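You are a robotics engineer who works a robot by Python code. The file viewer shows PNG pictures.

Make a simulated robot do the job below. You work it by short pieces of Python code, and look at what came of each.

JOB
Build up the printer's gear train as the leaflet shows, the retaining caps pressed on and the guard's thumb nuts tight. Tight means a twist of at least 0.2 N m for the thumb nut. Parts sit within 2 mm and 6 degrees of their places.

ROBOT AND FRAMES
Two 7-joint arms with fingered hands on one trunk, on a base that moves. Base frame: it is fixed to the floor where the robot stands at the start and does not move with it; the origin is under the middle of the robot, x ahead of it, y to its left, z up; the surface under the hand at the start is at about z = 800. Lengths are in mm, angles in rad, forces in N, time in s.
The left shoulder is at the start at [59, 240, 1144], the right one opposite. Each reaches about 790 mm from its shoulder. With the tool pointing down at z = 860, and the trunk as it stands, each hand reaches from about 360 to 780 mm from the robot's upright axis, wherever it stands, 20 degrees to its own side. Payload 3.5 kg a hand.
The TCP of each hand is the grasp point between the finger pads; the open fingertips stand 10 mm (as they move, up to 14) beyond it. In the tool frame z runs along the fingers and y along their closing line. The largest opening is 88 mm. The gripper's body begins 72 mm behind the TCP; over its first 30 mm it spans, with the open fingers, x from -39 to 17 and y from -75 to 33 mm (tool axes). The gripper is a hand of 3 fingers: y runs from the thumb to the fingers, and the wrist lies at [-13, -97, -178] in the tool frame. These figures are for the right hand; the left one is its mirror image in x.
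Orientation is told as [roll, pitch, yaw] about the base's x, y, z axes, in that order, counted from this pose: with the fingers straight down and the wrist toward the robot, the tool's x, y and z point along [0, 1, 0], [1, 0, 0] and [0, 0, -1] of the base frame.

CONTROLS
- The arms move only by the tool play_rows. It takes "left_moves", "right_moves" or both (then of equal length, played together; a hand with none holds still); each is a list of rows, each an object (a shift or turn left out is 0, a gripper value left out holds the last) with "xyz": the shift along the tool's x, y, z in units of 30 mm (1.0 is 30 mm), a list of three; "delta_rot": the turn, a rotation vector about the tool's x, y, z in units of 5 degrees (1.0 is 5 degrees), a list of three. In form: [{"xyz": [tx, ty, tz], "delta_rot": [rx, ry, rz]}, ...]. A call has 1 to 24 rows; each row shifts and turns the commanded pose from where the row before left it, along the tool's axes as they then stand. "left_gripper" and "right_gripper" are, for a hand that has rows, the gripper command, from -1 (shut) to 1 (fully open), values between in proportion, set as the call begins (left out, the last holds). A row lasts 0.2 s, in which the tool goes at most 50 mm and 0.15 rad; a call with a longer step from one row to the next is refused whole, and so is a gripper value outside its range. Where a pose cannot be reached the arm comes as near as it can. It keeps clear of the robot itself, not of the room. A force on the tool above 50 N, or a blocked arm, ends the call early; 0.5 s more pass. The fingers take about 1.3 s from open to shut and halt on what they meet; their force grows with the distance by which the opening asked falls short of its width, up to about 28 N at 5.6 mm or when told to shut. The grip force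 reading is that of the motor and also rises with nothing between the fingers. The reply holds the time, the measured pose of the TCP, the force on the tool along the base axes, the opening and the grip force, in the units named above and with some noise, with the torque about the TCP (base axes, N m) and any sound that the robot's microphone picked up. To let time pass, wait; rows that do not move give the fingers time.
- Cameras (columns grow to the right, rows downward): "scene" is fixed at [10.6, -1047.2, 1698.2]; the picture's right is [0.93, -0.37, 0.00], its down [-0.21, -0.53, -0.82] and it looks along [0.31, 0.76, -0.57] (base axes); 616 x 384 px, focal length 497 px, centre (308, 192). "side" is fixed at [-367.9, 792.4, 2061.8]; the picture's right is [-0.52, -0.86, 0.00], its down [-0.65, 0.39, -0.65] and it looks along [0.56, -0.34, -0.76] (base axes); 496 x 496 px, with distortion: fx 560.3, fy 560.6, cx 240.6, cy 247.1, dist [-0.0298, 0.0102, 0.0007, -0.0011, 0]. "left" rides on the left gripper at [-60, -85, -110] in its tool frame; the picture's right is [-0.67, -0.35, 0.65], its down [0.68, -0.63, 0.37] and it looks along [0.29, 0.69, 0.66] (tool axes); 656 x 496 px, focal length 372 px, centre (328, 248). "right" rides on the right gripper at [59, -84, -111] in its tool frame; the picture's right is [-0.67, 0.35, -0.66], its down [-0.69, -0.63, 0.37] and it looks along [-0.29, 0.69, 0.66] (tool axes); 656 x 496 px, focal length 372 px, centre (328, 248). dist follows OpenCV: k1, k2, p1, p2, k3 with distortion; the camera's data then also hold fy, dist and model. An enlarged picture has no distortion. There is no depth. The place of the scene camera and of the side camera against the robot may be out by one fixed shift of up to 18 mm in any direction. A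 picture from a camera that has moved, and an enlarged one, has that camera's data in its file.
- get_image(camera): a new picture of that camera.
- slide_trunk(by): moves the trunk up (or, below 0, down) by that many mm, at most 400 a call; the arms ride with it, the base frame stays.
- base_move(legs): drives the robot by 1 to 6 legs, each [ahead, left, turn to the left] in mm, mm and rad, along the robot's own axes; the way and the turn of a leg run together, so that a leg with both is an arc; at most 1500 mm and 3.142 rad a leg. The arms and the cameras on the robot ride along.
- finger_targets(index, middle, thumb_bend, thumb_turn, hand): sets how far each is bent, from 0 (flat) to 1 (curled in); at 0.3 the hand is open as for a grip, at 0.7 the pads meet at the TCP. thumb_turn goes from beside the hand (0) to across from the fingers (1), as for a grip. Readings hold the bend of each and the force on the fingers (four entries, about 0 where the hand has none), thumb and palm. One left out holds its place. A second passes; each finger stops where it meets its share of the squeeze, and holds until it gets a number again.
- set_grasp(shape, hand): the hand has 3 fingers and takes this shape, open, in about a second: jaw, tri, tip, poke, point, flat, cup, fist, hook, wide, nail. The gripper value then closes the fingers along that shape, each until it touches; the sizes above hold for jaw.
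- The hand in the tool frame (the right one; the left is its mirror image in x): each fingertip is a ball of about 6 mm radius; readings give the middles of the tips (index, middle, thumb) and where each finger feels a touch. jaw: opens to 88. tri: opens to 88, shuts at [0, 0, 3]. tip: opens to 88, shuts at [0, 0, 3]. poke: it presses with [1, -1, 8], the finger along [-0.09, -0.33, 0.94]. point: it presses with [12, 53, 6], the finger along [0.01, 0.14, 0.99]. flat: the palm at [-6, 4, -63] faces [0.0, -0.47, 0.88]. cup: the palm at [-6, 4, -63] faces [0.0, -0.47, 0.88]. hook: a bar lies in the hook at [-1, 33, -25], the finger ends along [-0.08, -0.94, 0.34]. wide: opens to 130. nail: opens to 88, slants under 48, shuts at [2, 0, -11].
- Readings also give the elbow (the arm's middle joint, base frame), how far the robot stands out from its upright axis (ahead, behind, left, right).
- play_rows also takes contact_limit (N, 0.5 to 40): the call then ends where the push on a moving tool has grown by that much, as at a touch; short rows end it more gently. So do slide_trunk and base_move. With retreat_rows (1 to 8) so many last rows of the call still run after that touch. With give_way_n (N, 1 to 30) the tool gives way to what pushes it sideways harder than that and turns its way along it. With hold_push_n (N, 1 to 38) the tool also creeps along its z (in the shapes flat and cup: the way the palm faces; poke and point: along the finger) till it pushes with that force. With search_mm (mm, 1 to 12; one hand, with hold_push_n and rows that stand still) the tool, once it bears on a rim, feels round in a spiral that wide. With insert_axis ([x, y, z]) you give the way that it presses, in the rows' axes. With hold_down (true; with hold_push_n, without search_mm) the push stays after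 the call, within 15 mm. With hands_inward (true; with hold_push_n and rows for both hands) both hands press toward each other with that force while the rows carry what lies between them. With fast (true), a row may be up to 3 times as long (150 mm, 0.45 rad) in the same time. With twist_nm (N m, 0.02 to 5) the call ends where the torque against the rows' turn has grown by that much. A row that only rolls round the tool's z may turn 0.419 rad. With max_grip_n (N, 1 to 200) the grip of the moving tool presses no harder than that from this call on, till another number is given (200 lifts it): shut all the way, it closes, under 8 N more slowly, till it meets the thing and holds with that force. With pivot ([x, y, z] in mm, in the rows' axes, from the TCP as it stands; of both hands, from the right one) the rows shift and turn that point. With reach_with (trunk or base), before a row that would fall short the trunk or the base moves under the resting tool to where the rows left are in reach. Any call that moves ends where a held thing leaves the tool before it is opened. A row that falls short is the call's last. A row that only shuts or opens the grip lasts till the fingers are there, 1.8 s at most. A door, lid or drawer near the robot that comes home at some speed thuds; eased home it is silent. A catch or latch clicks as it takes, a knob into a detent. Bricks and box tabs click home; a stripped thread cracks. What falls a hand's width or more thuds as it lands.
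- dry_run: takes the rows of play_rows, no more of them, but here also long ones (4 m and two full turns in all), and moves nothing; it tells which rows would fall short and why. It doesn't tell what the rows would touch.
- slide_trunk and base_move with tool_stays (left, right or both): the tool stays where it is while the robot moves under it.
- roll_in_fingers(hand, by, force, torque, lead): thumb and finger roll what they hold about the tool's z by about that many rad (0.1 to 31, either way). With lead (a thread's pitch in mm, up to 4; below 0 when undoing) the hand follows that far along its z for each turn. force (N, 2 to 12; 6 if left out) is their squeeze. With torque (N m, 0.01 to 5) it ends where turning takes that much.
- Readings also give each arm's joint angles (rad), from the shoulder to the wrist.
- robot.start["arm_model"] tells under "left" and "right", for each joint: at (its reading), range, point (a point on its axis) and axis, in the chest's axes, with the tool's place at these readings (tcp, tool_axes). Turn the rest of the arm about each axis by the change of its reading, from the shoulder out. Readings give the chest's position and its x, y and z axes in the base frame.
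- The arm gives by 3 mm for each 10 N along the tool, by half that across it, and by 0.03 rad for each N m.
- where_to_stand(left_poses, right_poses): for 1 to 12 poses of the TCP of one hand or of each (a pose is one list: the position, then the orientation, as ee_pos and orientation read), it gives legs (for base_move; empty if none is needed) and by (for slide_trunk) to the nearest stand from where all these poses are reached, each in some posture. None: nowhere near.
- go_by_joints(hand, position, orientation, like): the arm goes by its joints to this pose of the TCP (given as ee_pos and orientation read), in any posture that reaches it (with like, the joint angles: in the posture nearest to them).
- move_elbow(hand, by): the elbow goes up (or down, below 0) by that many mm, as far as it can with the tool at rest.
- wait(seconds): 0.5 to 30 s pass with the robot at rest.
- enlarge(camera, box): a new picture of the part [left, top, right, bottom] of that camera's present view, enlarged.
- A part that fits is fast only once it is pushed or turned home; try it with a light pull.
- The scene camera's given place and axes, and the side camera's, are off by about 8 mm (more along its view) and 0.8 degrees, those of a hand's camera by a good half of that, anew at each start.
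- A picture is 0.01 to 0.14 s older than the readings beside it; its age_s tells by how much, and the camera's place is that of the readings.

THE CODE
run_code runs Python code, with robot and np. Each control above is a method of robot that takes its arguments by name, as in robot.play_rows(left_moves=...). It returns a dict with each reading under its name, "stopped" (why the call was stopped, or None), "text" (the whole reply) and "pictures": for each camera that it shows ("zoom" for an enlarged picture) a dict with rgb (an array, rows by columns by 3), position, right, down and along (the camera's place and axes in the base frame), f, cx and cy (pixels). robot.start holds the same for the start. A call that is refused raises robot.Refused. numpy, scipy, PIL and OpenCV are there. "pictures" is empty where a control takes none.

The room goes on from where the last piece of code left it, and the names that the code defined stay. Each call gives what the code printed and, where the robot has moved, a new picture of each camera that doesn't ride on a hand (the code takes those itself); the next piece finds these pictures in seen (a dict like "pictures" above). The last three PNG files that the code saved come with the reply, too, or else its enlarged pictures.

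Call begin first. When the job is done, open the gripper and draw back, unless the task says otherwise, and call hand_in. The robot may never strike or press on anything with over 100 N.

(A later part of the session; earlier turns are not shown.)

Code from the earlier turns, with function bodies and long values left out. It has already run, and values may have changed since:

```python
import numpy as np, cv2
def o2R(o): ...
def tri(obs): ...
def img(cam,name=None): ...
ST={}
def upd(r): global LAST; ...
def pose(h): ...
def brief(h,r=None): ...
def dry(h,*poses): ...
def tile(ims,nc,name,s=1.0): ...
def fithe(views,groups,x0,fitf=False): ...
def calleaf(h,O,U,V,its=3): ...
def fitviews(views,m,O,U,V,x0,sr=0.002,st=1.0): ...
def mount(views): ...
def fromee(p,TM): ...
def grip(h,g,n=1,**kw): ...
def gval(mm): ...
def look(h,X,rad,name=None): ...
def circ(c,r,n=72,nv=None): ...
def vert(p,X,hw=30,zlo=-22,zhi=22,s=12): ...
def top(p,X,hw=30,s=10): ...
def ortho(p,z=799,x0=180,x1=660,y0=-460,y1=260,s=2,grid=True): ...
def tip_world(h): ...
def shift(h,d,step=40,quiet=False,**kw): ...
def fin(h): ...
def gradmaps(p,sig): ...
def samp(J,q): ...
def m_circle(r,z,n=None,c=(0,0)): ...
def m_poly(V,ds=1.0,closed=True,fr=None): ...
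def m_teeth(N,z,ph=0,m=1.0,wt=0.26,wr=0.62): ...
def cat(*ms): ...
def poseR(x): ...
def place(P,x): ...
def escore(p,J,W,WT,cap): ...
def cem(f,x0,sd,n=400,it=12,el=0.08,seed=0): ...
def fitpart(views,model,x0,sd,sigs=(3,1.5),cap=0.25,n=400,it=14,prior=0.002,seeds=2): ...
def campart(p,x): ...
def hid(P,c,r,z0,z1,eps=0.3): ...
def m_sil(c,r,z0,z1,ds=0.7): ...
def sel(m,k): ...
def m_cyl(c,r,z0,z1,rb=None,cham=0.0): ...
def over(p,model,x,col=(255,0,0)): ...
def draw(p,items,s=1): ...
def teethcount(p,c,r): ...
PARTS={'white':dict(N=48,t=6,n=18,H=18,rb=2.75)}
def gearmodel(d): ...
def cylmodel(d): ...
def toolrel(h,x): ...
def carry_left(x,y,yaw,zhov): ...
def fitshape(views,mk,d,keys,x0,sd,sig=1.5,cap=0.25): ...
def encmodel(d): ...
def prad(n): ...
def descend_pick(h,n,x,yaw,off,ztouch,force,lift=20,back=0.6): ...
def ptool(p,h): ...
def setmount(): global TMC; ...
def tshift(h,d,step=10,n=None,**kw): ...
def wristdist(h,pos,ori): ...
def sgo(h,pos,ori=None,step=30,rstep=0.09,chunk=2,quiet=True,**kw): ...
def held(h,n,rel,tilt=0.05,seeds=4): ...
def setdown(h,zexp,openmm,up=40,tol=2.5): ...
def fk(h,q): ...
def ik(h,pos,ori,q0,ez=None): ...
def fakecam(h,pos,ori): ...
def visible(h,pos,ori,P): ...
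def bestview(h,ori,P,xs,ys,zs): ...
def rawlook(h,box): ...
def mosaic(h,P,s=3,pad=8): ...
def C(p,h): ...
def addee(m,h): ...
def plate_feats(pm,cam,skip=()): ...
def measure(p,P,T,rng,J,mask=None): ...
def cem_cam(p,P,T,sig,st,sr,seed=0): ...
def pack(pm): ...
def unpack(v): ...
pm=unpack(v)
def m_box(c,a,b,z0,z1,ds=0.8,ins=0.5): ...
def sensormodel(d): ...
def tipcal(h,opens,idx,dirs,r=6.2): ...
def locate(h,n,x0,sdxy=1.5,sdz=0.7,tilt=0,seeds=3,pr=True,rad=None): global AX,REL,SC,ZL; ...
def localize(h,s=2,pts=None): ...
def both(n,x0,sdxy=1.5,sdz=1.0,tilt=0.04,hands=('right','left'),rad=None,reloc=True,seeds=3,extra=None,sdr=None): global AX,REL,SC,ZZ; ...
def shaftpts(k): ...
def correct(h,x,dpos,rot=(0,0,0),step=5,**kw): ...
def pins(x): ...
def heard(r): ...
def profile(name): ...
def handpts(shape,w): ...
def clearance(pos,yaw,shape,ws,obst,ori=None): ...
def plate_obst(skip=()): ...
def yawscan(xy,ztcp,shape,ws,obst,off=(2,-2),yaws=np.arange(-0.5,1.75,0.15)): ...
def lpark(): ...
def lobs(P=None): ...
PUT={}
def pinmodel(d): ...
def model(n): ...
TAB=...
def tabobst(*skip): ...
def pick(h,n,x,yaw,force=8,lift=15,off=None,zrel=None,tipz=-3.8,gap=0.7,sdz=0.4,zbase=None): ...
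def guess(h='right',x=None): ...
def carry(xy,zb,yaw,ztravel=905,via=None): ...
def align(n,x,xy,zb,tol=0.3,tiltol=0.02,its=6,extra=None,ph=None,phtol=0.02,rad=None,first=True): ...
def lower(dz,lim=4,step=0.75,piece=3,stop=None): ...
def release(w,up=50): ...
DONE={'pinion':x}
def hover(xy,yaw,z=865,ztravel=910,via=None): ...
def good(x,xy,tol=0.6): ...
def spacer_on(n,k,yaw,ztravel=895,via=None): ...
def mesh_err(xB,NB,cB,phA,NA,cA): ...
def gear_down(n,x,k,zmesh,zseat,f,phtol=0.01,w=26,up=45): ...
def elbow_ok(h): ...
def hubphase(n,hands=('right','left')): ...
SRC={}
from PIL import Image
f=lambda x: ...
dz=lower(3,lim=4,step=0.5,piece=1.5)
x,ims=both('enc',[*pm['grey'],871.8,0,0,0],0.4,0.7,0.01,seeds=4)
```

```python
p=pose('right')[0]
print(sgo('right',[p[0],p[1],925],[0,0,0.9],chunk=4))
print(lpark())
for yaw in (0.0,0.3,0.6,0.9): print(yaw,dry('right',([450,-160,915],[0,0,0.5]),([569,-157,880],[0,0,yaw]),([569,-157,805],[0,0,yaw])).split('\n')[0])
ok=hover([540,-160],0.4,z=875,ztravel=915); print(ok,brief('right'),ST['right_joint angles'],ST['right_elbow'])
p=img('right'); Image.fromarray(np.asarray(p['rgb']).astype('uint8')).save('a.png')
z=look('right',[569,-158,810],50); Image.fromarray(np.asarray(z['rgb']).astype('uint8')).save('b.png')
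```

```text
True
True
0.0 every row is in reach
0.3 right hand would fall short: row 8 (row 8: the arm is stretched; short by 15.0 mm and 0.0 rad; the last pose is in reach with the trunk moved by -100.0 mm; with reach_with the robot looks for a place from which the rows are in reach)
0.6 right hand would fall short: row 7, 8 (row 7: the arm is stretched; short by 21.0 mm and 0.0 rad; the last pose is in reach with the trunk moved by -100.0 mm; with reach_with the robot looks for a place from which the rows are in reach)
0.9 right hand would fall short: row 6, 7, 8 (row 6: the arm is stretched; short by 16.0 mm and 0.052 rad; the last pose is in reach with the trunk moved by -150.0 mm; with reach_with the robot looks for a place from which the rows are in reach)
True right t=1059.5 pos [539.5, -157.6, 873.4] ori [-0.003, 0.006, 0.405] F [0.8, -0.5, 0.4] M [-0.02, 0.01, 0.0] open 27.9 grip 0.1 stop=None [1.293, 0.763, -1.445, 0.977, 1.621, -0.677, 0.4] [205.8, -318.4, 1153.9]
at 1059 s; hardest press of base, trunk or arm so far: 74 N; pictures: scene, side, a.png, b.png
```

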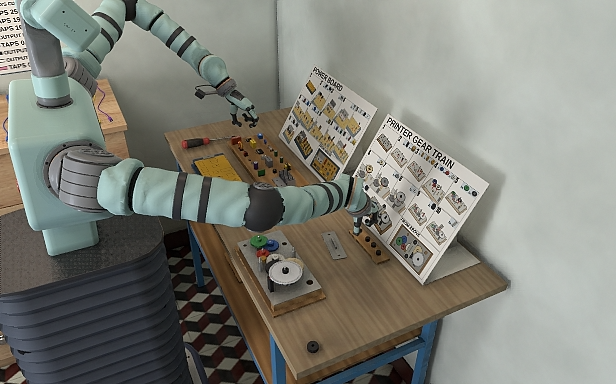

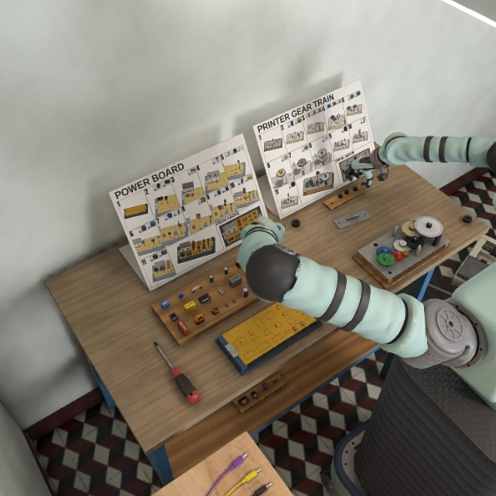

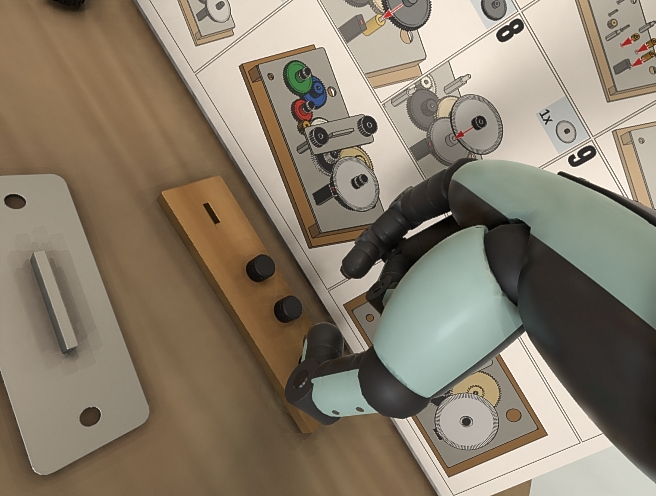

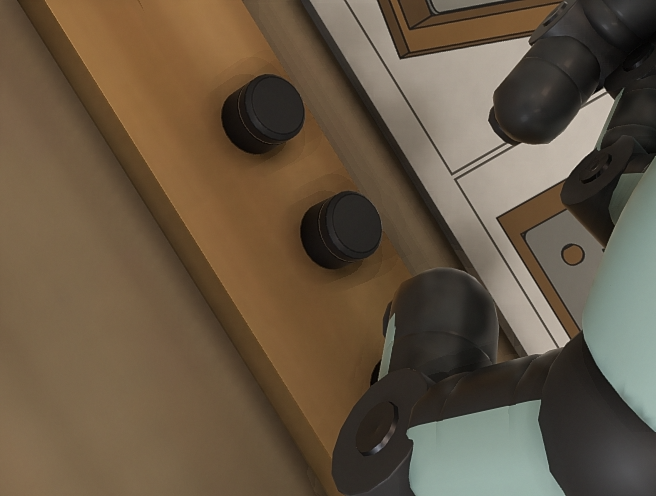

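```python
print(SRC['m_cyl'][1]); print(SRC['tri'][1])
P1=p; CV={k:[] for k in range(3)}; CP=[(568,-128),(570,-157),(568,-190)]
for k in (0,1): CV[k].append(look('right',[*CP[k],813],16))
sgo('right',[545,-205,860],[0,0,0.7],chunk=4)
P2=img('right')
for k in (0,1,2): CV[k].append(look('right',[*CP[k],813],16))
sgo('right',[545,-215,868],[0,0,-0.2],chunk=4)
P3=img('right')
for k in (0,1,2): CV[k].append(look('right',[*CP[k],813],16))
tile([np.asarray(v['rgb']) for k in CV for v in CV[k]],4,'a.png',0.5); tile([np.asarray(P2['rgb']),np.asarray(P3['rgb'])],2,'b.png',1)
```

```text
(views, mk, d, keys, x0, sd, sig=1.5, cap=0.25)
at 1064 s; hardest press of base, trunk or arm so far: 74 N; pictures: scene, side, a.png, b.png
```

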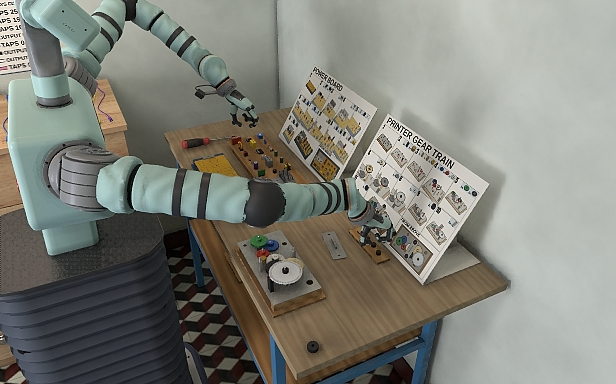

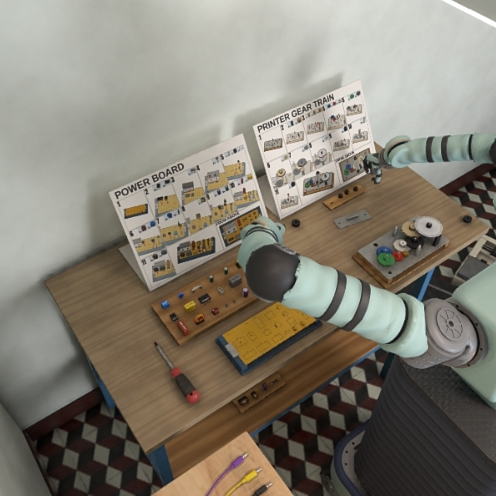

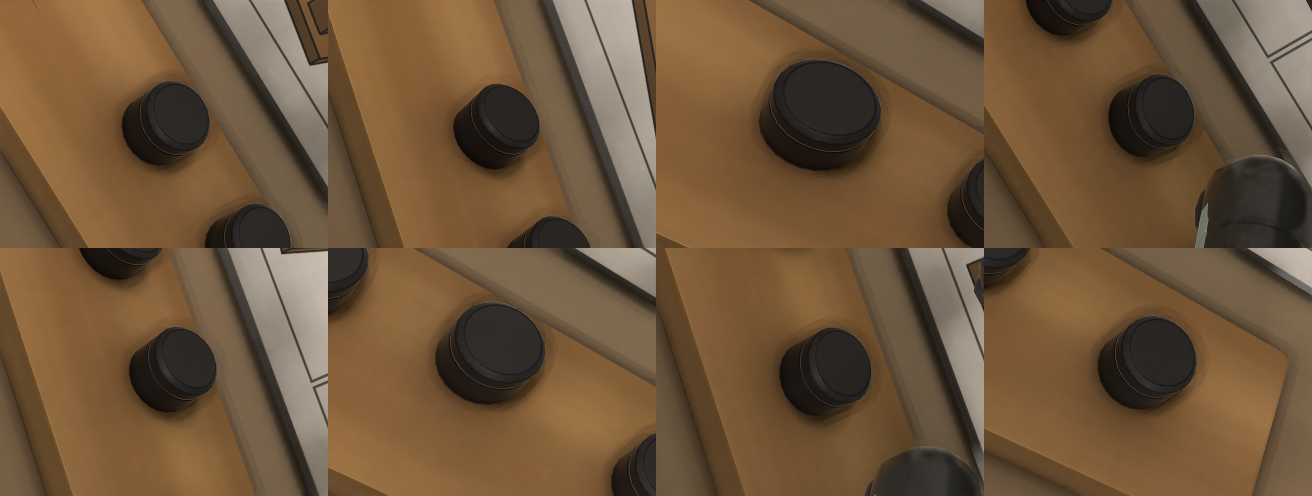

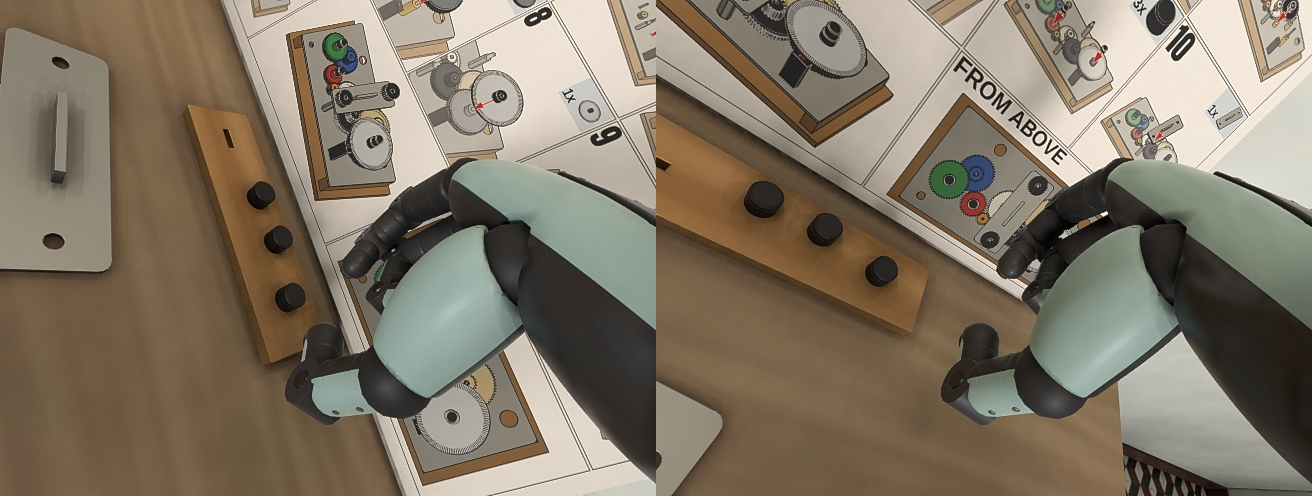

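```python
def capmodel(d):
    def f(p,x):
        c=campart(p,x); r,H,ch=d['r'],d['H'],d['cham']
        b=m_circle(r,0); b=sel(b,(b[0][:,:2]*(c[:2]-b[0][:,:2])).sum(1)>0)
        t=m_circle(r-ch,H); u=m_circle(r,H-ch)
        # far outline: whichever of the two rims stands out
        el=(c[2]-H)/np.hypot(*c[:2])
        far=t if el<1 else u
        far=sel(far,(far[0][:,:2]*(c[:2]-far[0][:,:2])).sum(1)<0)
        near=sel(t,(t[0][:,:2]*(c[:2]-t[0][:,:2])).sum(1)>0)
        near=sel(near,np.arange(len(near[0]))%3==0)
        return cat(b,far,near,m_sil(c,r,0,H-ch))
    return f
ims=[]; CX={}
for k in range(3):
    X,res=tri([(v,*{0:[(330,243),(336,237),(328,229)],1:[(336,232),(348,243),(324,211)],2:[(340,248),(326,230)]}[k][i]) for i,v in enumerate(CV[k])]); print(k,X,res)
    x,d,s=fitshape(CV[k],capmodel,dict(r=7.5,H=9.5,cham=1.0),['r','H','cham'],[X[0],X[1],X[2]-4.7,0,0,0],[1,1,1,0,0,0],sig=2.5)
    print(x.round(2),d,s); CX[k]=x
    ims+=[over(v,capmodel(d),x) for v in CV[k]]
tile(ims,4,'a.png',0.5)
# leaflet plane from points seen in P1,P2
pts=[((507,40),(537,25)),((582,158),(607,137)),((465,422),(452,417)),((240,66),(288,33)),((513,416),(508,419))]
Q=[]
for a,b in pts:
    X,res=tri([(P1,*a),(P2,*b)]); print(X.round(1),res); Q.append(X)
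```

```text
0 [ 568.29727981 -126.78503715  813.85513371] [0.7, 0.24, 0.72]
[ 569.16 -127.29  807.4     0.      0.      0.  ] {'r': 6.88, 'H': 9.15, 'cham': -0.07} 0.7048136846487206
1 [ 573.47451318 -155.21984535  811.30261761] [0.66, 0.13, 0.54]
[ 573.99 -154.94  806.45    0.      0.      0.  ] {'r': 7.08, 'H': 8.87, 'cham': 0.12} 0.6793126644618419
2 [ 570.85974908 -189.14430514  810.72269015] [0.2, 0.2]
[ 570.74 -189.12  806.35    0.      0.      0.  ] {'r': 7.04, 'H': 9.0, 'cham': 0.04} 0.8163677729596966
[687.8 -80.  954. ] [0.41, 0.41]
[ 691.3 -157.4  957.5] [0.24, 0.24]
[ 634.3 -273.7  843.5] [0.53, 0.53]
[612.1 -10.9 838.3] [0.19, 0.19]
[ 647.8 -281.1  867.7] [0.14, 0.14]
at 1064 s; hardest press of base, trunk or arm so far: 74 N; pictures: a.png
```

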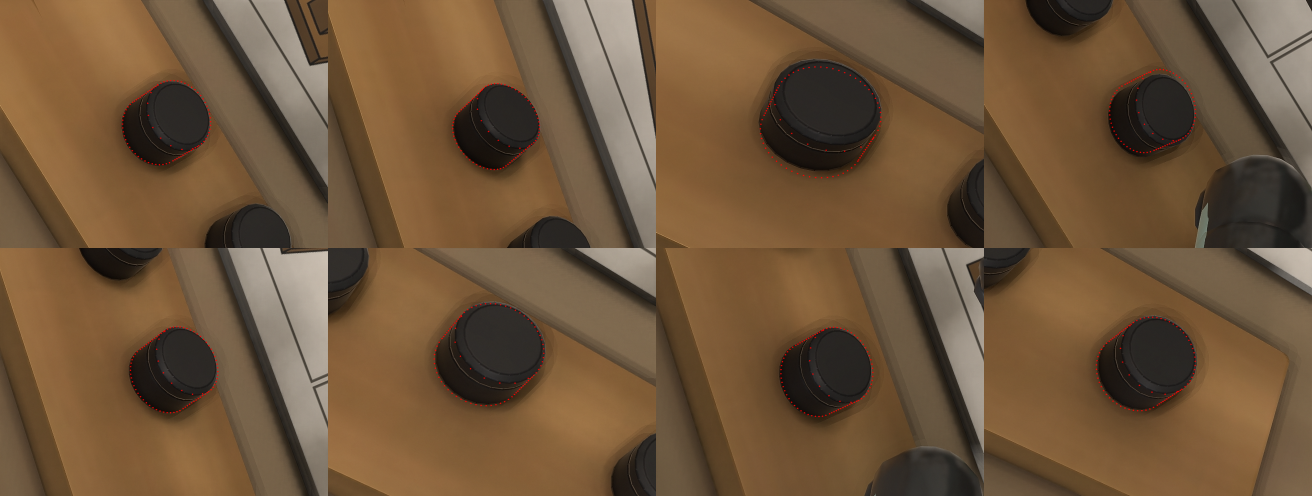

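```python
Q=np.array(Q); A=np.c_[np.ones(5),Q[:,1],Q[:,2]]; LP=np.linalg.lstsq(A,Q[:,0],rcond=None)[0]; print(LP,A@LP-Q[:,0])
def leafclear(pos,yaw,w=24,shape='nail'):
    hp=handpts(shape,w); P=np.asarray(pos)+hp[:,:3]@o2R([0,0,yaw]).T
    return round(float(((LP[0]+LP[1]*P[:,1]+LP[2]*P[:,2]-P[:,0])/np.sqrt(1+LP[1]**2+LP[2]**2)-hp[:,3]).min()),1)
for k in range(3):
    o={j:(*CX[j][:2],7,816.5) for j in range(3) if j!=k}
    out=[]
    for yaw in (-1.0,-0.8,-0.6,0.4,0.6,0.7,0.8,0.9,1.0,1.1):
        pos=np.r_[CX[k][:2],804.3]-o2R([0,0,yaw])@[2.1,-2.2,0]
        out.append('%.1f: leaf %.1f caps %s'%(yaw,leafclear(pos,yaw),clearance(pos,yaw,'nail',(8,24),o)))
    print(k,' | '.join(out))
ims=[]
for k,i in ((0,2),(1,2),(2,0),(2,1)):
    v=CV[k][i]; x,d,s=fitshape([v],capmodel,dict(r=7.0,H=10,cham=1.0),['H','cham'],[*CX[k][:2],806.3,0,0,0],[1,1,1,0,0,0],sig=1.5); print(x.round(2),d,s); ims.append(over(v,capmodel(d),x))
tile(ims,2,'a.png',0.9)
print(ST['left_elbow'],ST['right_elbow'],ST.keys())
```

```text
[115.70467258  -0.06693569   0.59201928] [-1.95115875  1.82274153 -0.97222877  0.64416926  0.45647672]
0 -1.0: leaf 12.7 caps (-3.7, 1) | -0.8: leaf 7.8 caps (1.3, 1) | -0.6: leaf 3.7 caps (5.7, 1) | 0.4: leaf -3.2 caps (13.1, 1) | 0.6: leaf 0.0 caps (11.1, 1) | 0.7: leaf 2.2 caps (9.7, 1) | 0.8: leaf 4.3 caps (8.2, 1) | 0.9: leaf 6.3 caps (6.3, 1) | 1.0: leaf 8.5 caps (4.4, 1) | 1.1: leaf 10.9 caps (2.2, 1)
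1 -1.0: leaf 10.1 caps (-3.4, 0) | -0.8: leaf 5.3 caps (1.4, 0) | -0.6: leaf 1.1 caps (5.7, 0) | 0.4: leaf -5.8 caps (14.8, 0) | 0.6: leaf -2.5 caps (11.7, 2) | 0.7: leaf -0.3 caps (9.4, 2) | 0.8: leaf 1.7 caps (6.8, 2) | 0.9: leaf 3.8 caps (4.1, 2) | 1.0: leaf 6.0 caps (1.2, 2) | 1.1: leaf 8.4 caps (-1.7, 2)
2 -1.0: leaf 14.9 caps (6.8, 1) | -0.8: leaf 10.0 caps (11.6, 1) | -0.6: leaf 5.9 caps (15.7, 1) | 0.4: leaf -1.0 caps (17.0, 1) | 0.6: leaf 2.2 caps (13.1, 1) | 0.7: leaf 4.4 caps (10.7, 1) | 0.8: leaf 6.5 caps (8.1, 1) | 0.9: leaf 8.5 caps (5.4, 1) | 1.0: leaf 10.7 caps (2.4, 1) | 1.1: leaf 13.1 caps (-0.7, 1)
[ 569.39 -126.75  809.06    0.      0.      0.  ] {'r': 7.0, 'H': 9.62, 'cham': 1.18} 0.772297397476699
[ 572.72 -154.79  809.04    0.      0.      0.  ] {'r': 7.0, 'H': 9.66, 'cham': 1.22} 0.7639485346511844
[ 569.47 -189.33  807.62    0.      0.      0.  ] {'r': 7.0, 'H': 9.88, 'cham': 1.18} 0.8212236100547559
[ 569.66 -188.6   808.84    0.      0.      0.  ] {'r': 7.0, 'H': 9.73, 'cham': 1.21} 0.824972472074138
[74.3, 471.5, 1352.7] [206.2, -326.9, 1164.6] dict_keys(['stopped', 'time', 'left_ee_pos', 'left_orientation', 'left_wrist_force', 'left_moment', 'left_opening', 'left_grasp_force', 'left_shape', 'left_bend', 'left_finger forces', 'left_fingertips', 'left_joint angles', 'left_elbow', 'right_ee_pos', 'right_orientation', 'right_wrist_force', 'right_moment', 'right_opening', 'right_grasp_force', 'right_shape', 'right_bend', 'right_finger forces', 'right_fingertips', 'right_joint angles', 'right_elbow', 'trunk travel left (down, up)', 'robot x, y, heading', 'stands out', 'chest position', 'chest axes', 'arm_model', "right joints allow a turn about the tool's z of", 'left_mean force', 'right_mean force', "left joints allow a turn about the tool's z of",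 'left_touch', 'stopped in row 7 (left hand)', 'stopped in row 9 (left hand)', 'stopped in row 10 (left hand)', 'stopped in row 13 (left hand)', 'stopped in row 12 (left hand)', 'stopped in row 8 (left hand)', 'stopped in row 6 (left hand)', 'heard', 'the left forearm leant on something, up to 115 N', 'hardest press of base, trunk or arm so far', 'stops so far', 'left hand out of reach, approached as far as the arm can', 'the left forearm leant on something, up to 7 N', 'right hand out of reach, approached as far as the arm can', 'right_touch', 'stopped in row 9 (right hand)', 'stopped in row 3 (right hand)', 'stopped in row 4 (right hand)', 'stopped in row 5 (right hand)', 'stopped in row 6 (right hand)'])
at 1064 s; hardest press of base, trunk or arm so far: 74 N; pictures: a.png
```

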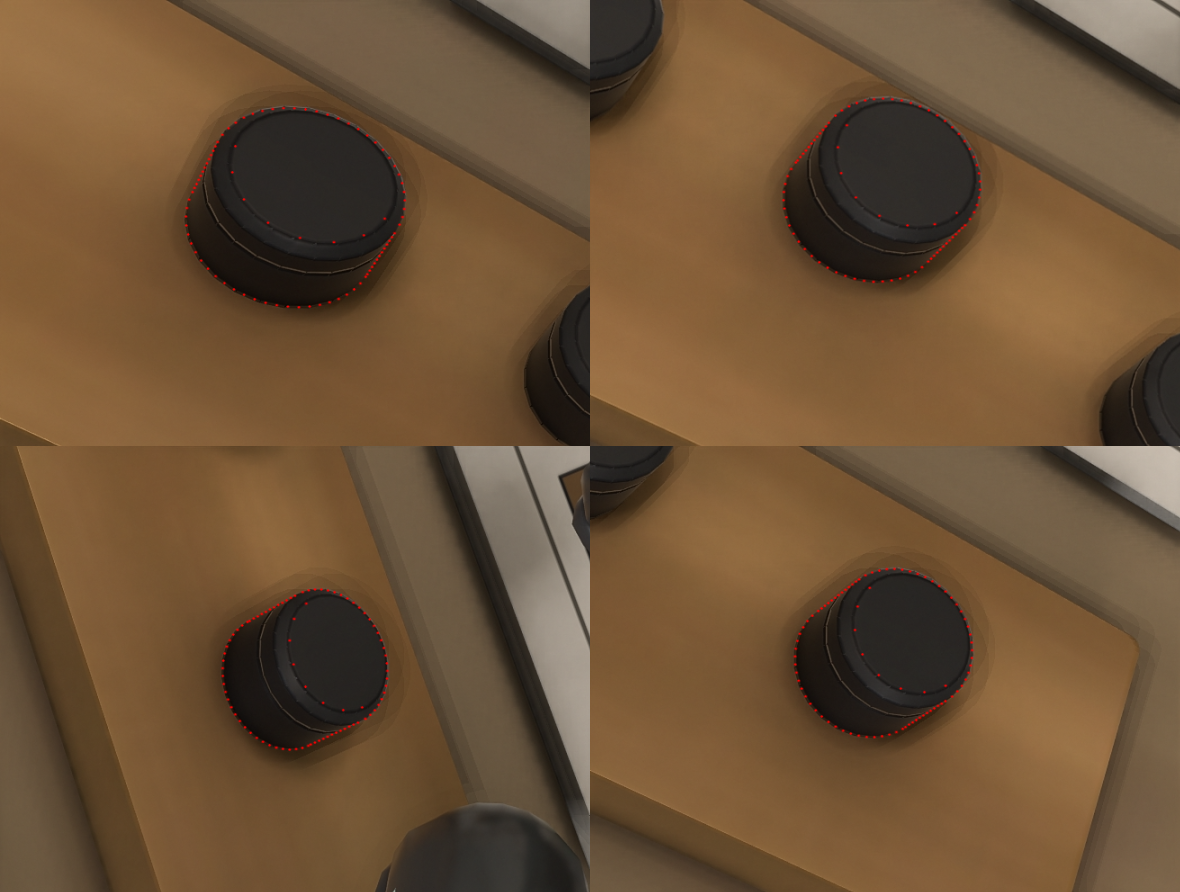

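```python
print({k:ST[k] for k in ST if 'leant' in k or 'hardest' in k or 'stops so' in k or 'travel' in k or 'chest pos' in k})
PARTS['cap']=dict(r=7.05,H=9.8,cham=1.2,mk=capmodel)
sgo('right',[530,-200,880],[0,0,0.4],chunk=4)
r=robot.slide_trunk(by=-130,tool_stays='both'); upd(r); print(r['stopped'],brief('right'),brief('left'),ST['left_elbow'],ST['right_elbow'],ST['chest position'])
for k,yaw in ((2,0.85),(0,0.9),(1,1.05)): print(k,dry('right',([*CX[k][:2],860],[0,0,yaw]),([CX[k][0]+3,CX[k][1],803],[0,0,yaw])).split('\n')[0])
```

```text
{'trunk travel left (down, up)': [-279.0, 175.0], 'chest position': [-141.0, 22.5, 1203.4], 'the left forearm leant on something, up to 115 N': '', 'hardest press of base, trunk or arm so far': '74 N', 'stops so far': 1, 'the left forearm leant on something, up to 7 N': ''}
None right t=1068.7 pos [528.0, -200.2, 881.5] ori [-0.005, -0.007, 0.399] F [-0.1, -0.3, -0.2] M [-0.01, -0.02, 0.03] open 27.9 grip 0.1 stop=None left t=1068.7 pos [348.3, 271.0, 1011.0] ori [-0.005, -0.1, -0.799] F [0.3, -0.1, 0.5] M [-0.01, -0.01, 0.01] open 25.9 grip 0.0 stop=None [31.1, 491.6, 1260.4] [205.1, -404.4, 1108.4] [-93.8, 24.7, 1068.7]
2 every row is in reach
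0 every row is in reach
1 every row is in reach
at 1069 s; hardest press of base, trunk or arm so far: 74 N; pictures: scene, side
```

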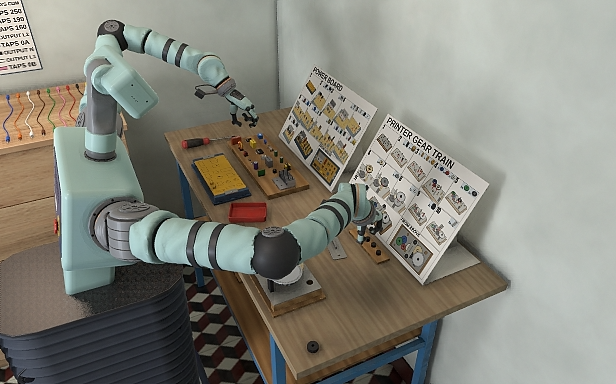

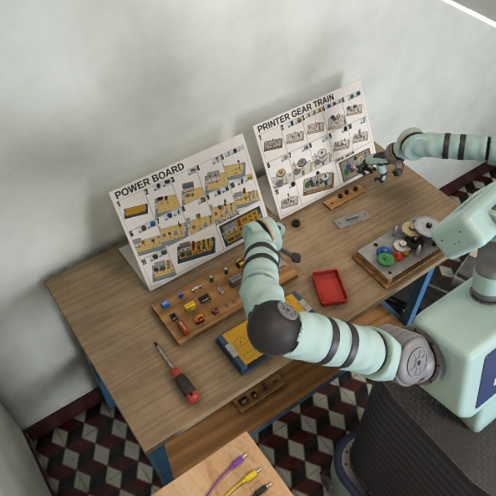

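```python
open('h13.py','w').write('''
def cap_down(xy,yaw,off=(2.2,-2.2),w=24,z0=807.5):
    grip('right',gval(w),2)
    R=o2R([0,0,yaw]); tg=np.r_[xy[:2],z0]-R@np.array([off[0],off[1],14])
    if not hover(tg[:2],yaw,z=tg[2],ztravel=860): return None,[]
    x,a=locate('right','cap',[*xy[:2],z0],2,0.7,seeds=5); ims=[a]
    for up in (11,3,1):
        e=REL-[off[0],off[1],-3.5+up]
        r=tshift('right',pose('right')[1]@e,step=3,contact_limit=3)
        if r['stopped']: print('touch',brief('right'),fin('right')); break
        x,a=locate('right','cap',x,1,0.5,seeds=3)
    return x,ims+[a]
''')
exec(open('h13.py').read())
x,ims=cap_down(CX[2],0.85); tile(ims,2,'a.png',0.9); print(brief('right'),fin('right'))
```

```text
cap [ 569.06 -188.92  806.75] [0. 0. 0.] score 0.60 in tool [ 3.85 -4.02 13.95] [ 0.004 -0.008]
cap [ 569.28 -189.66  807.31] [0. 0. 0.] score 0.53 in tool [ 1.89 -3.57  6.6 ] [ 0.005 -0.008]
cap [ 568.69 -189.24  807.26] [0. 0. 0.] score 0.55 in tool [ 2.75 -1.32 -0.15] [ 0.004 -0.008]
cap [ 569.31 -189.09  808.24] [0. 0. 0.] score 0.54 in tool [ 2.68 -2.56 -1.7 ] [ 0.003 -0.007]
right t=1076.9 pos [572.3, -190.7, 806.1] ori [0.003, 0.009, 0.848] F [-0.5, -0.4, -0.3] M [-0.03, -0.02, -0.01] open 23.6 grip 0.0 stop=None tips [[1.4, 18.2, -10.2], [-7.0, -2.9, -38.6], [2.5, -19.3, -11.4]] f [0.0, 0.0, 0.1, 0.0, 0.0, 0.2] touch None
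at 1077 s; hardest press of base, trunk or arm so far: 74 N; pictures: scene, side, a.png
```

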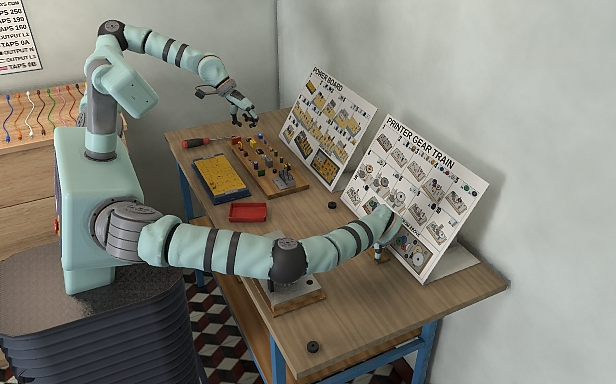

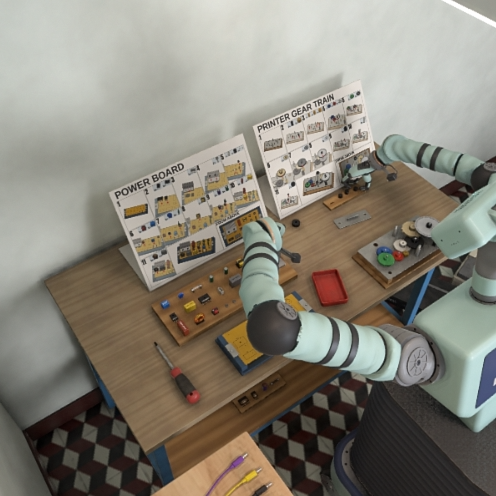

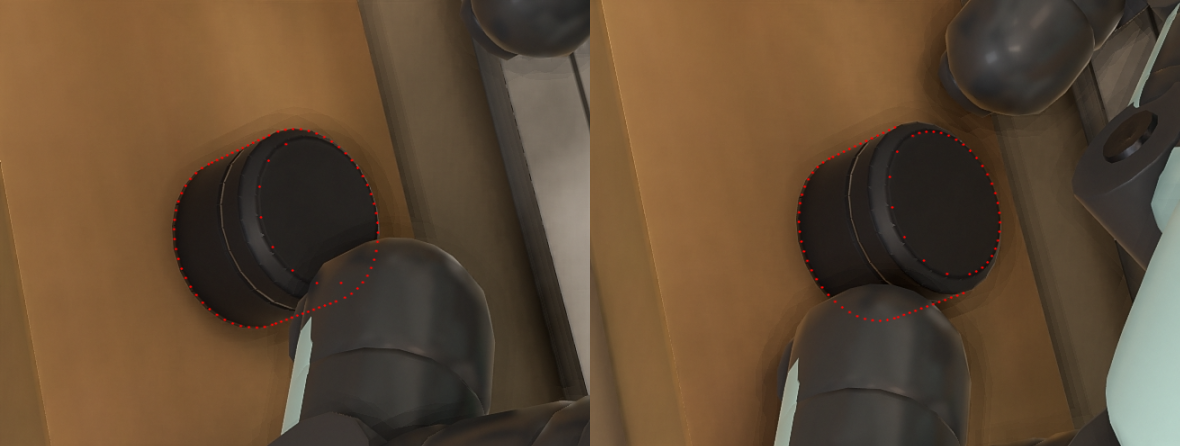

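```python
def capmodel(d):
    def f(p,x):
        c=campart(p,x); r,H,ch=d['r'],d['H'],d['cham']
        b=m_circle(r,0); b=sel(b,(b[0][:,:2]*(c[:2]-b[0][:,:2])).sum(1)>0)
        t=m_circle(r-ch,H); u=m_circle(r,H-ch)
        def face(P):
            n=np.c_[P[:,:2]/np.linalg.norm(P[:,:2],axis=1)[:,None],np.ones(len(P))]
            return ((c-P)*n).sum(1)>0
        ft=face(t[0]); fu=face(u[0])&((u[0][:,:2]*(c[:2]-u[0][:,:2])).sum(1)<0)
        return cat(b,sel(t,~ft|(np.arange(len(ft))%3==0)),sel(u,fu),m_sil(c,r,0,H-ch))
    return f
PARTS['cap']['mk']=capmodel
r=tshift('right',[0,0,-5],step=0.6,contact_limit=2.5); print(brief('right'),fin('right'))
z=look('right',x[:3]+[0,0,4.5],16); p_,R_=ptool(z,'right')
for rr in (6.9,7.0,7.1,7.2):
    xx,d,s=fitshape([z],capmodel,dict(r=rr,H=9.8,cham=1.2),['H','cham'],x,[1,1,1.5,0,0,0],sig=1.5); print(xx.round(2),d,round(s,3),(R_.T@(xx[:3]-p_)).round(2))
tile([over(z,capmodel(d),xx)],1,'a.png',1)
```

```text
right t=1079.0 pos [571.4, -189.9, 801.9] ori [0.005, 0.006, 0.857] F [-0.5, 0.6, 2.1] M [0.0, -0.02, -0.02] open 24.9 grip 0.1 stop=stopped in row 8 (right hand): the force on the tool changed by as much as was asked; the commanded pose now lies on the row's line, as far along as the tool got tips [[2.0, 17.7, -10.6], [-7.0, -2.9, -38.6], [2.5, -19.3, -11.4]] f [1.4, 0.0, 0.0, 0.0, 0.1, 0.0] touch [[5.0, 14.7, -5.2], None, None]
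[ 568.54 -189.25  808.45    0.      0.      0.  ] {'r': 6.9, 'H': 9.87, 'cham': 0.78} 0.703 [ 3.04 -1.92 -4.32]
[ 569.98 -188.8   806.91    0.      0.      0.  ] {'r': 7.0, 'H': 10.04, 'cham': 0.79} 0.703 [ 2.24 -0.64 -2.79]
[ 570.78 -188.54  806.13    0.      0.      0.  ] {'r': 7.1, 'H': 10.06, 'cham': 0.87} 0.684 [ 1.81  0.09 -2.02]
[ 572.7  -187.95  804.08    0.      0.      0.  ] {'r': 7.2, 'H': 9.41, 'cham': -0.04} 0.694 [0.73 1.81 0.01]
at 1079 s; hardest press of base, trunk or arm so far: 74 N; pictures: scene, side, a.png
```

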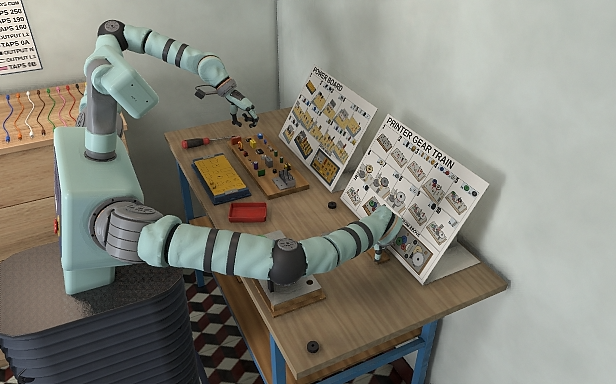

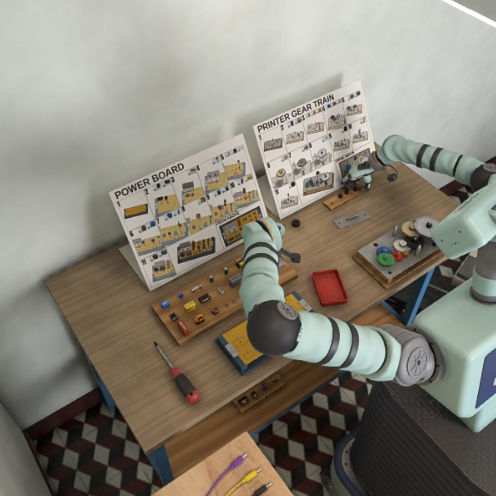

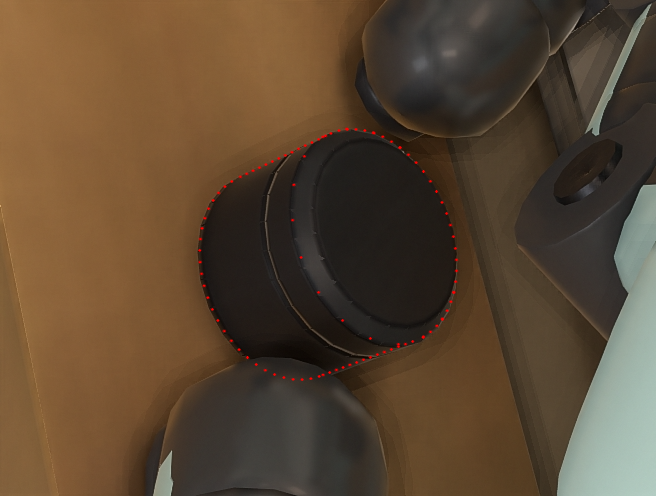

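```python
PARTS['cap'].update(r=6.94,H=9.9,cham=0.8)
open('h13.py','a').write('''
def cap_grip(x,off=(2.2,-2.2),zrel=-2.3,force=8,lift=12):
    x,a=locate('right','cap',x,1,1,seeds=4)
    for i in range(6):
        e=REL-[off[0],off[1],zrel]
        if abs(e[0])<0.4 and abs(e[1])<0.9 and abs(e[2])<0.6: break
        r=tshift('right',pose('right')[1]@(e*(0.65 if np.abs(e).max()<1.3 else 1)),step=3,contact_limit=3)
        x,a=locate('right','cap',x,1,0.7,seeds=3)
    ims=[a]
    if abs(REL[0]-off[0])>0.7: print('NOT CENTRED'); return None,ims
    grip('right',-1,8,max_grip_n=force); print('F',ST['right_wrist_force'],'open',ST['right_opening'],fin('right'))
    z0=pose('right')[0]; r=tshift('right',[0,0,lift],step=2.5,contact_limit=5); print(brief('right'),heard(r))
    x=x.copy(); x[:3]+=pose('right')[0]-z0
    x,a=locate('right','cap',x,1.2,0.7,0.05,seeds=4); print(fin('right'))
    return x,ims+[a]
''')
exec(open('h13.py').read())
tshift('right',[0,0,1.8],step=1)
x,ims=cap_grip(np.array([569.1,-189.1,807.8,0,0,0])); tile(ims,2,'a.png',0.9)
```

```text
cap [ 570.32 -188.71  806.71] [0. 0. 0.] score 0.65 in tool [ 2.8  -1.83 -3.09] [ 0.007 -0.008]
cap [ 569.53 -188.57  807.85] [0. 0. 0.] score 0.64 in tool [ 1.89 -1.83 -2.36] [ 0.005 -0.008]
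F [-0.3, 0.4, 0.4] open 8.9 tips [[3.5, 8.9, -10.4], [-6.9, -3.1, -47.9], [1.9, -13.0, -12.4]] f [6.6, 0.0, 0.0, 0.0, 6.6, 0.0] touch [[2.3, 4.6, -8.9], None, [3.0, -9.2, -10.8]]
right t=1083.9 pos [572.2, -189.7, 816.4] ori [0.005, 0.008, 0.857] F [0.0, -0.5, 0.2] M [-0.03, -0.03, 0.0] open 8.8 grip 7.4 stop=None []
cap [ 568.67 -188.34  819.01] [0.021 0.089 0.   ] score 0.47 in tool [ 2.91 -2.02 -2.77] [-0.076  0.036]
tips [[3.5, 8.9, -10.4], [-6.7, -1.7, -48.6], [1.9, -13.0, -12.4]] f [6.4, 0.1, 0.0, 0.0, 6.4, 0.0] touch [[1.9, 4.3, -9.1], None, [2.9, -9.3, -10.3]]
at 1084 s; hardest press of base, trunk or arm so far: 74 N; pictures: scene, side, a.png
```

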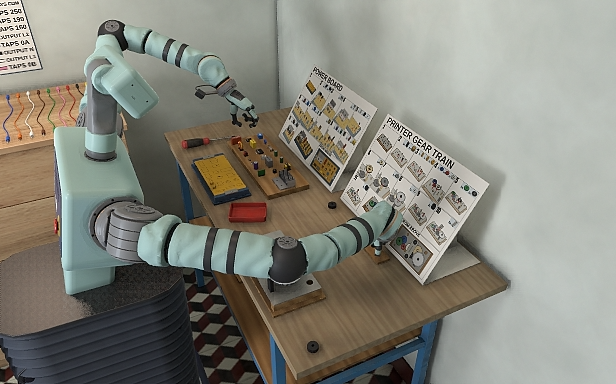

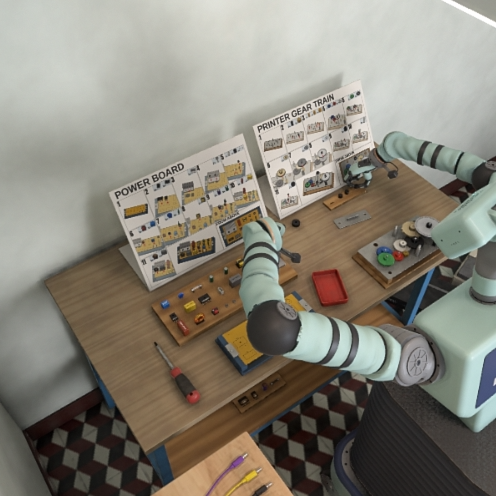

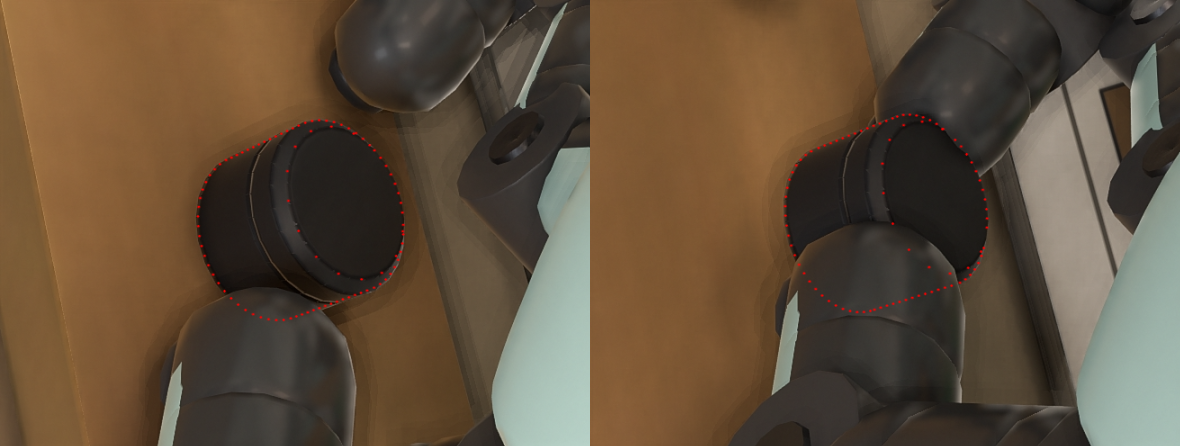

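```python
print(sgo('right',[560,-192,845],None,chunk=5,step=12), sgo('right',[440,-190,850],[0,0,0.5],chunk=4,step=25),fin('right'))
r=robot.slide_trunk(by=130,tool_stays='both'); upd(r); print(r['stopped'],brief('right'),ST['left_elbow'],ST['right_elbow'],ST['chest position'])
x=guess(); x,a=locate('right','cap',x,1,0.7,0.05,seeds=4)
ok=carry(pm['green'],866,0.35,ztravel=900,via=[(360,-70,0.4)]); print(ok,brief('right'),ST['right_joint angles'],ST['right_elbow'])
if ok:
    x=guess(); x,ims=both('cap',x,1.5,1,0.05,extra=shaftpts('green'),seeds=5); tile(ims,2,'a.png',0.9); print(fin('right'))
```

```text
True True tips [[4.0, 8.1, -9.4], [-6.7, -1.7, -48.6], [1.9, -13.0, -12.4]] f [6.2, 0.0, 0.1, 0.0, 6.3, 0.1] touch [[2.3, 5.0, -8.0], None, [3.0, -8.9, -10.3]]
None right t=1089.5 pos [439.9, -189.8, 850.8] ori [0.005, 0.0, 0.496] F [-0.8, 0.7, -0.6] M [-0.01, -0.02, 0.01] open 8.1 grip 8.4 stop=None [70.5, 474.1, 1344.8] [159.6, -404.6, 1166.6] [-141.1, 20.9, 1206.0]
cap [ 436.58 -189.9   853.64] [0.065 0.091 0.   ] score 0.53 in tool [ 3.1  -3.09 -2.86] [-0.098  0.048]
tips [[4.0, 8.1, -9.4], [-6.7, -1.7, -48.6], [1.5, -12.2, -12.8]] f [6.9, 0.1, 0.0, 0.0, 6.4, 0.0] touch [[2.1, 4.2, -6.8], None, [3.1, -9.5, -9.2]]
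True right t=1098.7 pos [277.6, -59.6, 864.5] ori [0.0, -0.001, 0.348] F [0.3, 0.6, -0.5] M [-0.05, 0.01, -0.04] open 8.3 grip 3.9 stop=None [1.087, 0.93, -1.475, 2.161, 0.801, -1.384, 1.852] [168.0, -378.8, 1130.3]
cap [272.65 -58.44 865.81] [0.094 0.212 0.   ] score 0.44 in tool [ 4.88 -4.11 -3.04] loc r 0.70/156 l 0.43/448
tips [[4.0, 8.1, -9.4], [-6.7, -3.0, -48.2], [3.1, -12.9, -12.1]] f [2.1, 0.0, 0.1, 0.1, 2.2, 0.1] touch [[3.3, 4.6, -5.5], None, [3.7, -9.8, -11.4]]
at 1099 s; hardest press of base, trunk or arm so far: 74 N; pictures: scene, side, a.png
```

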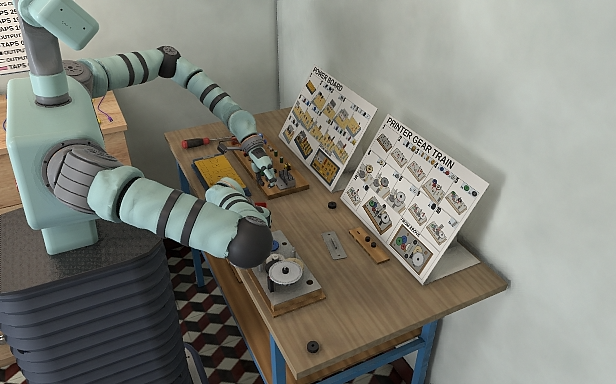

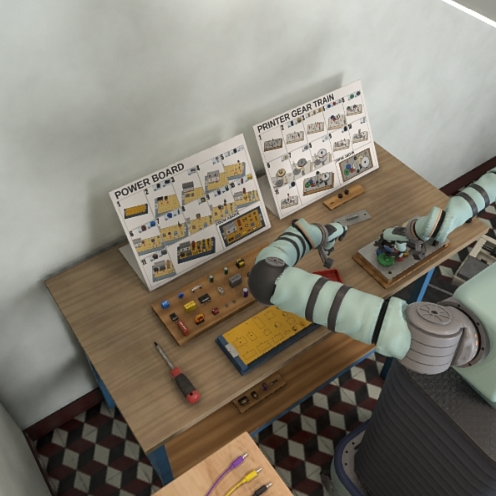

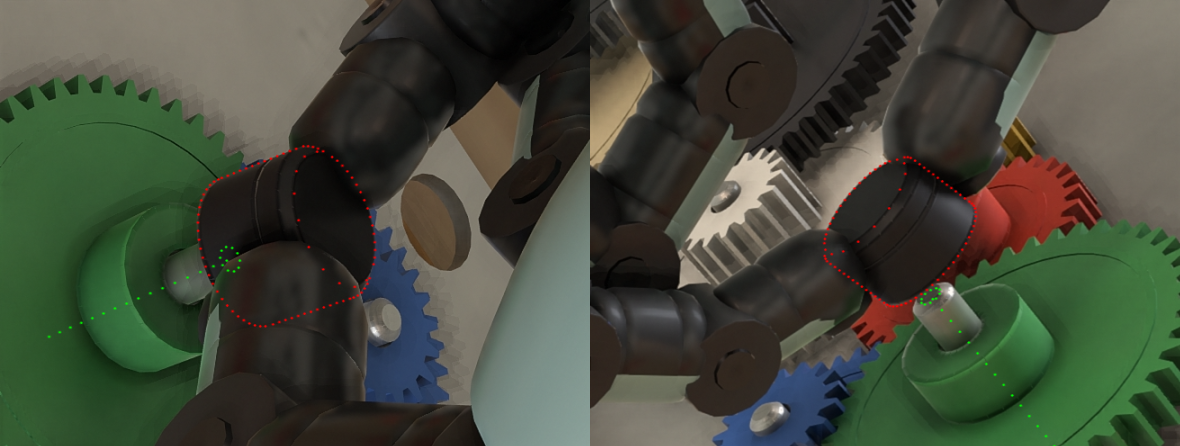

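```python
x=correct('right',x,np.r_[pm['green'][:2],862.5]-x[:3],[-x[3],-x[4],0],contact_limit=4)
x,ims=both('cap',x,1.0,0.8,0.04,extra=shaftpts('green'),seeds=5); tile(ims,2,'a.png',0.9); print(fin('right'),brief('right'))
```

```text
cap [275.75 -59.19 862.61] [-0.008 -0.015  0.   ] score 0.52 in tool [ 4.29 -3.95 -2.31] loc r 0.68/150 l 0.45/448
tips [[4.0, 8.1, -9.4], [-7.2, -3.2, -46.6], [0.9, -13.4, -10.6]] f [2.7, 0.0, 0.0, 0.0, 2.9, 0.0] touch [[1.6, 4.9, -5.3], None, [2.3, -6.5, -10.3]] right t=1100.4 pos [279.8, -61.4, 862.6] ori [-0.163, -0.17, 0.364] F [0.1, 0.0, -0.2] M [0.01, -0.01, 0.04] open 6.3 grip 4.2 stop=None
at 1100 s; hardest press of base, trunk or arm so far: 74 N; pictures: scene, side, a.png
```

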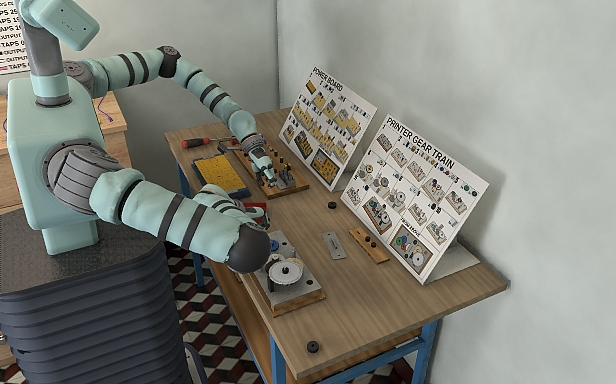

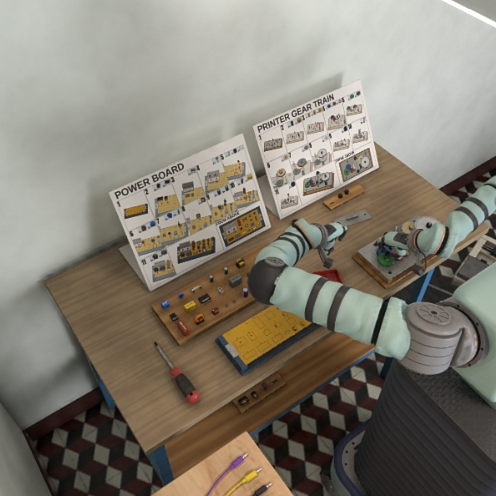

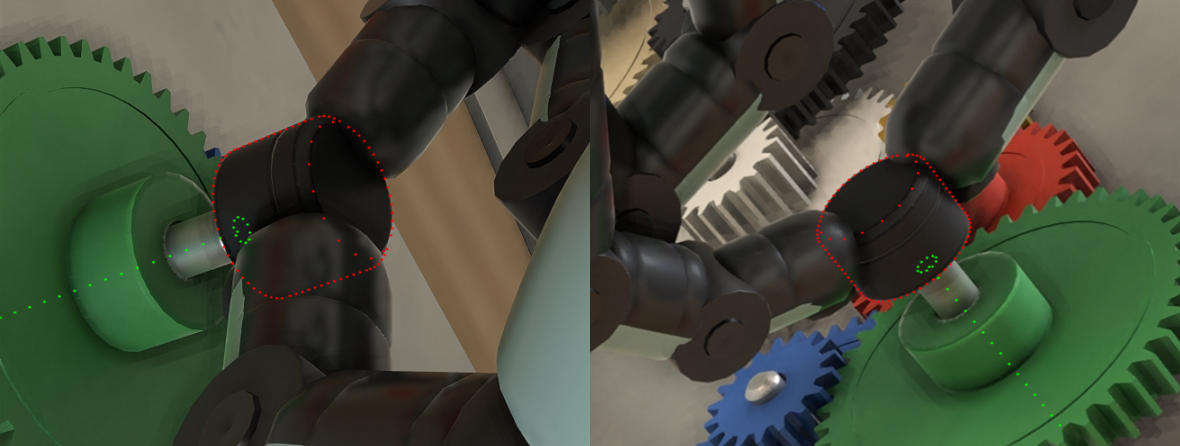

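```python
r=tshift('right',[-0.35,0,-1.0],step=1,contact_limit=2.5); z0=x[2]-1
dz=lower(7.5,lim=2.5,step=0.6,piece=2.5); x[2]=z0-dz
x,ims=both('cap',x,1.0,0.8,0.04,extra=shaftpts('green'),seeds=5); tile(ims,2,'a.png',0.9); print(fin('right'),brief('right'))
```

```text
cmd 2.5 z 860.2 F [-0.8, -1.6, 1.8] [] 
  cmd 5.0 z 855.4 F [-0.2, -0.6, 1.0] [] 
  cmd 7.5 z 852.2 F [0.5, -0.1, 0.9] [] 
cap [275.03 -59.16 854.18] [-0.011  0.064  0.   ] score 0.46 in tool [ 4.93 -4.43 -2.6 ] loc r 0.71/152 l 0.45/448
tips [[4.0, 8.1, -9.4], [-7.3, -2.6, -46.7], [2.1, -12.8, -11.1]] f [3.5, 0.0, 0.0, 0.0, 3.4, 0.1] touch [[3.7, 4.0, -5.8], None, [2.9, -9.3, -9.3]] right t=1104.9 pos [280.7, -61.4, 852.2] ori [-0.163, -0.17, 0.364] F [0.5, -0.1, 0.9] M [-0.02, 0.0, -0.03] open 6.7 grip 3.7 stop=None
at 1105 s; hardest press of base, trunk or arm so far: 74 N; pictures: scene, side, a.png
```

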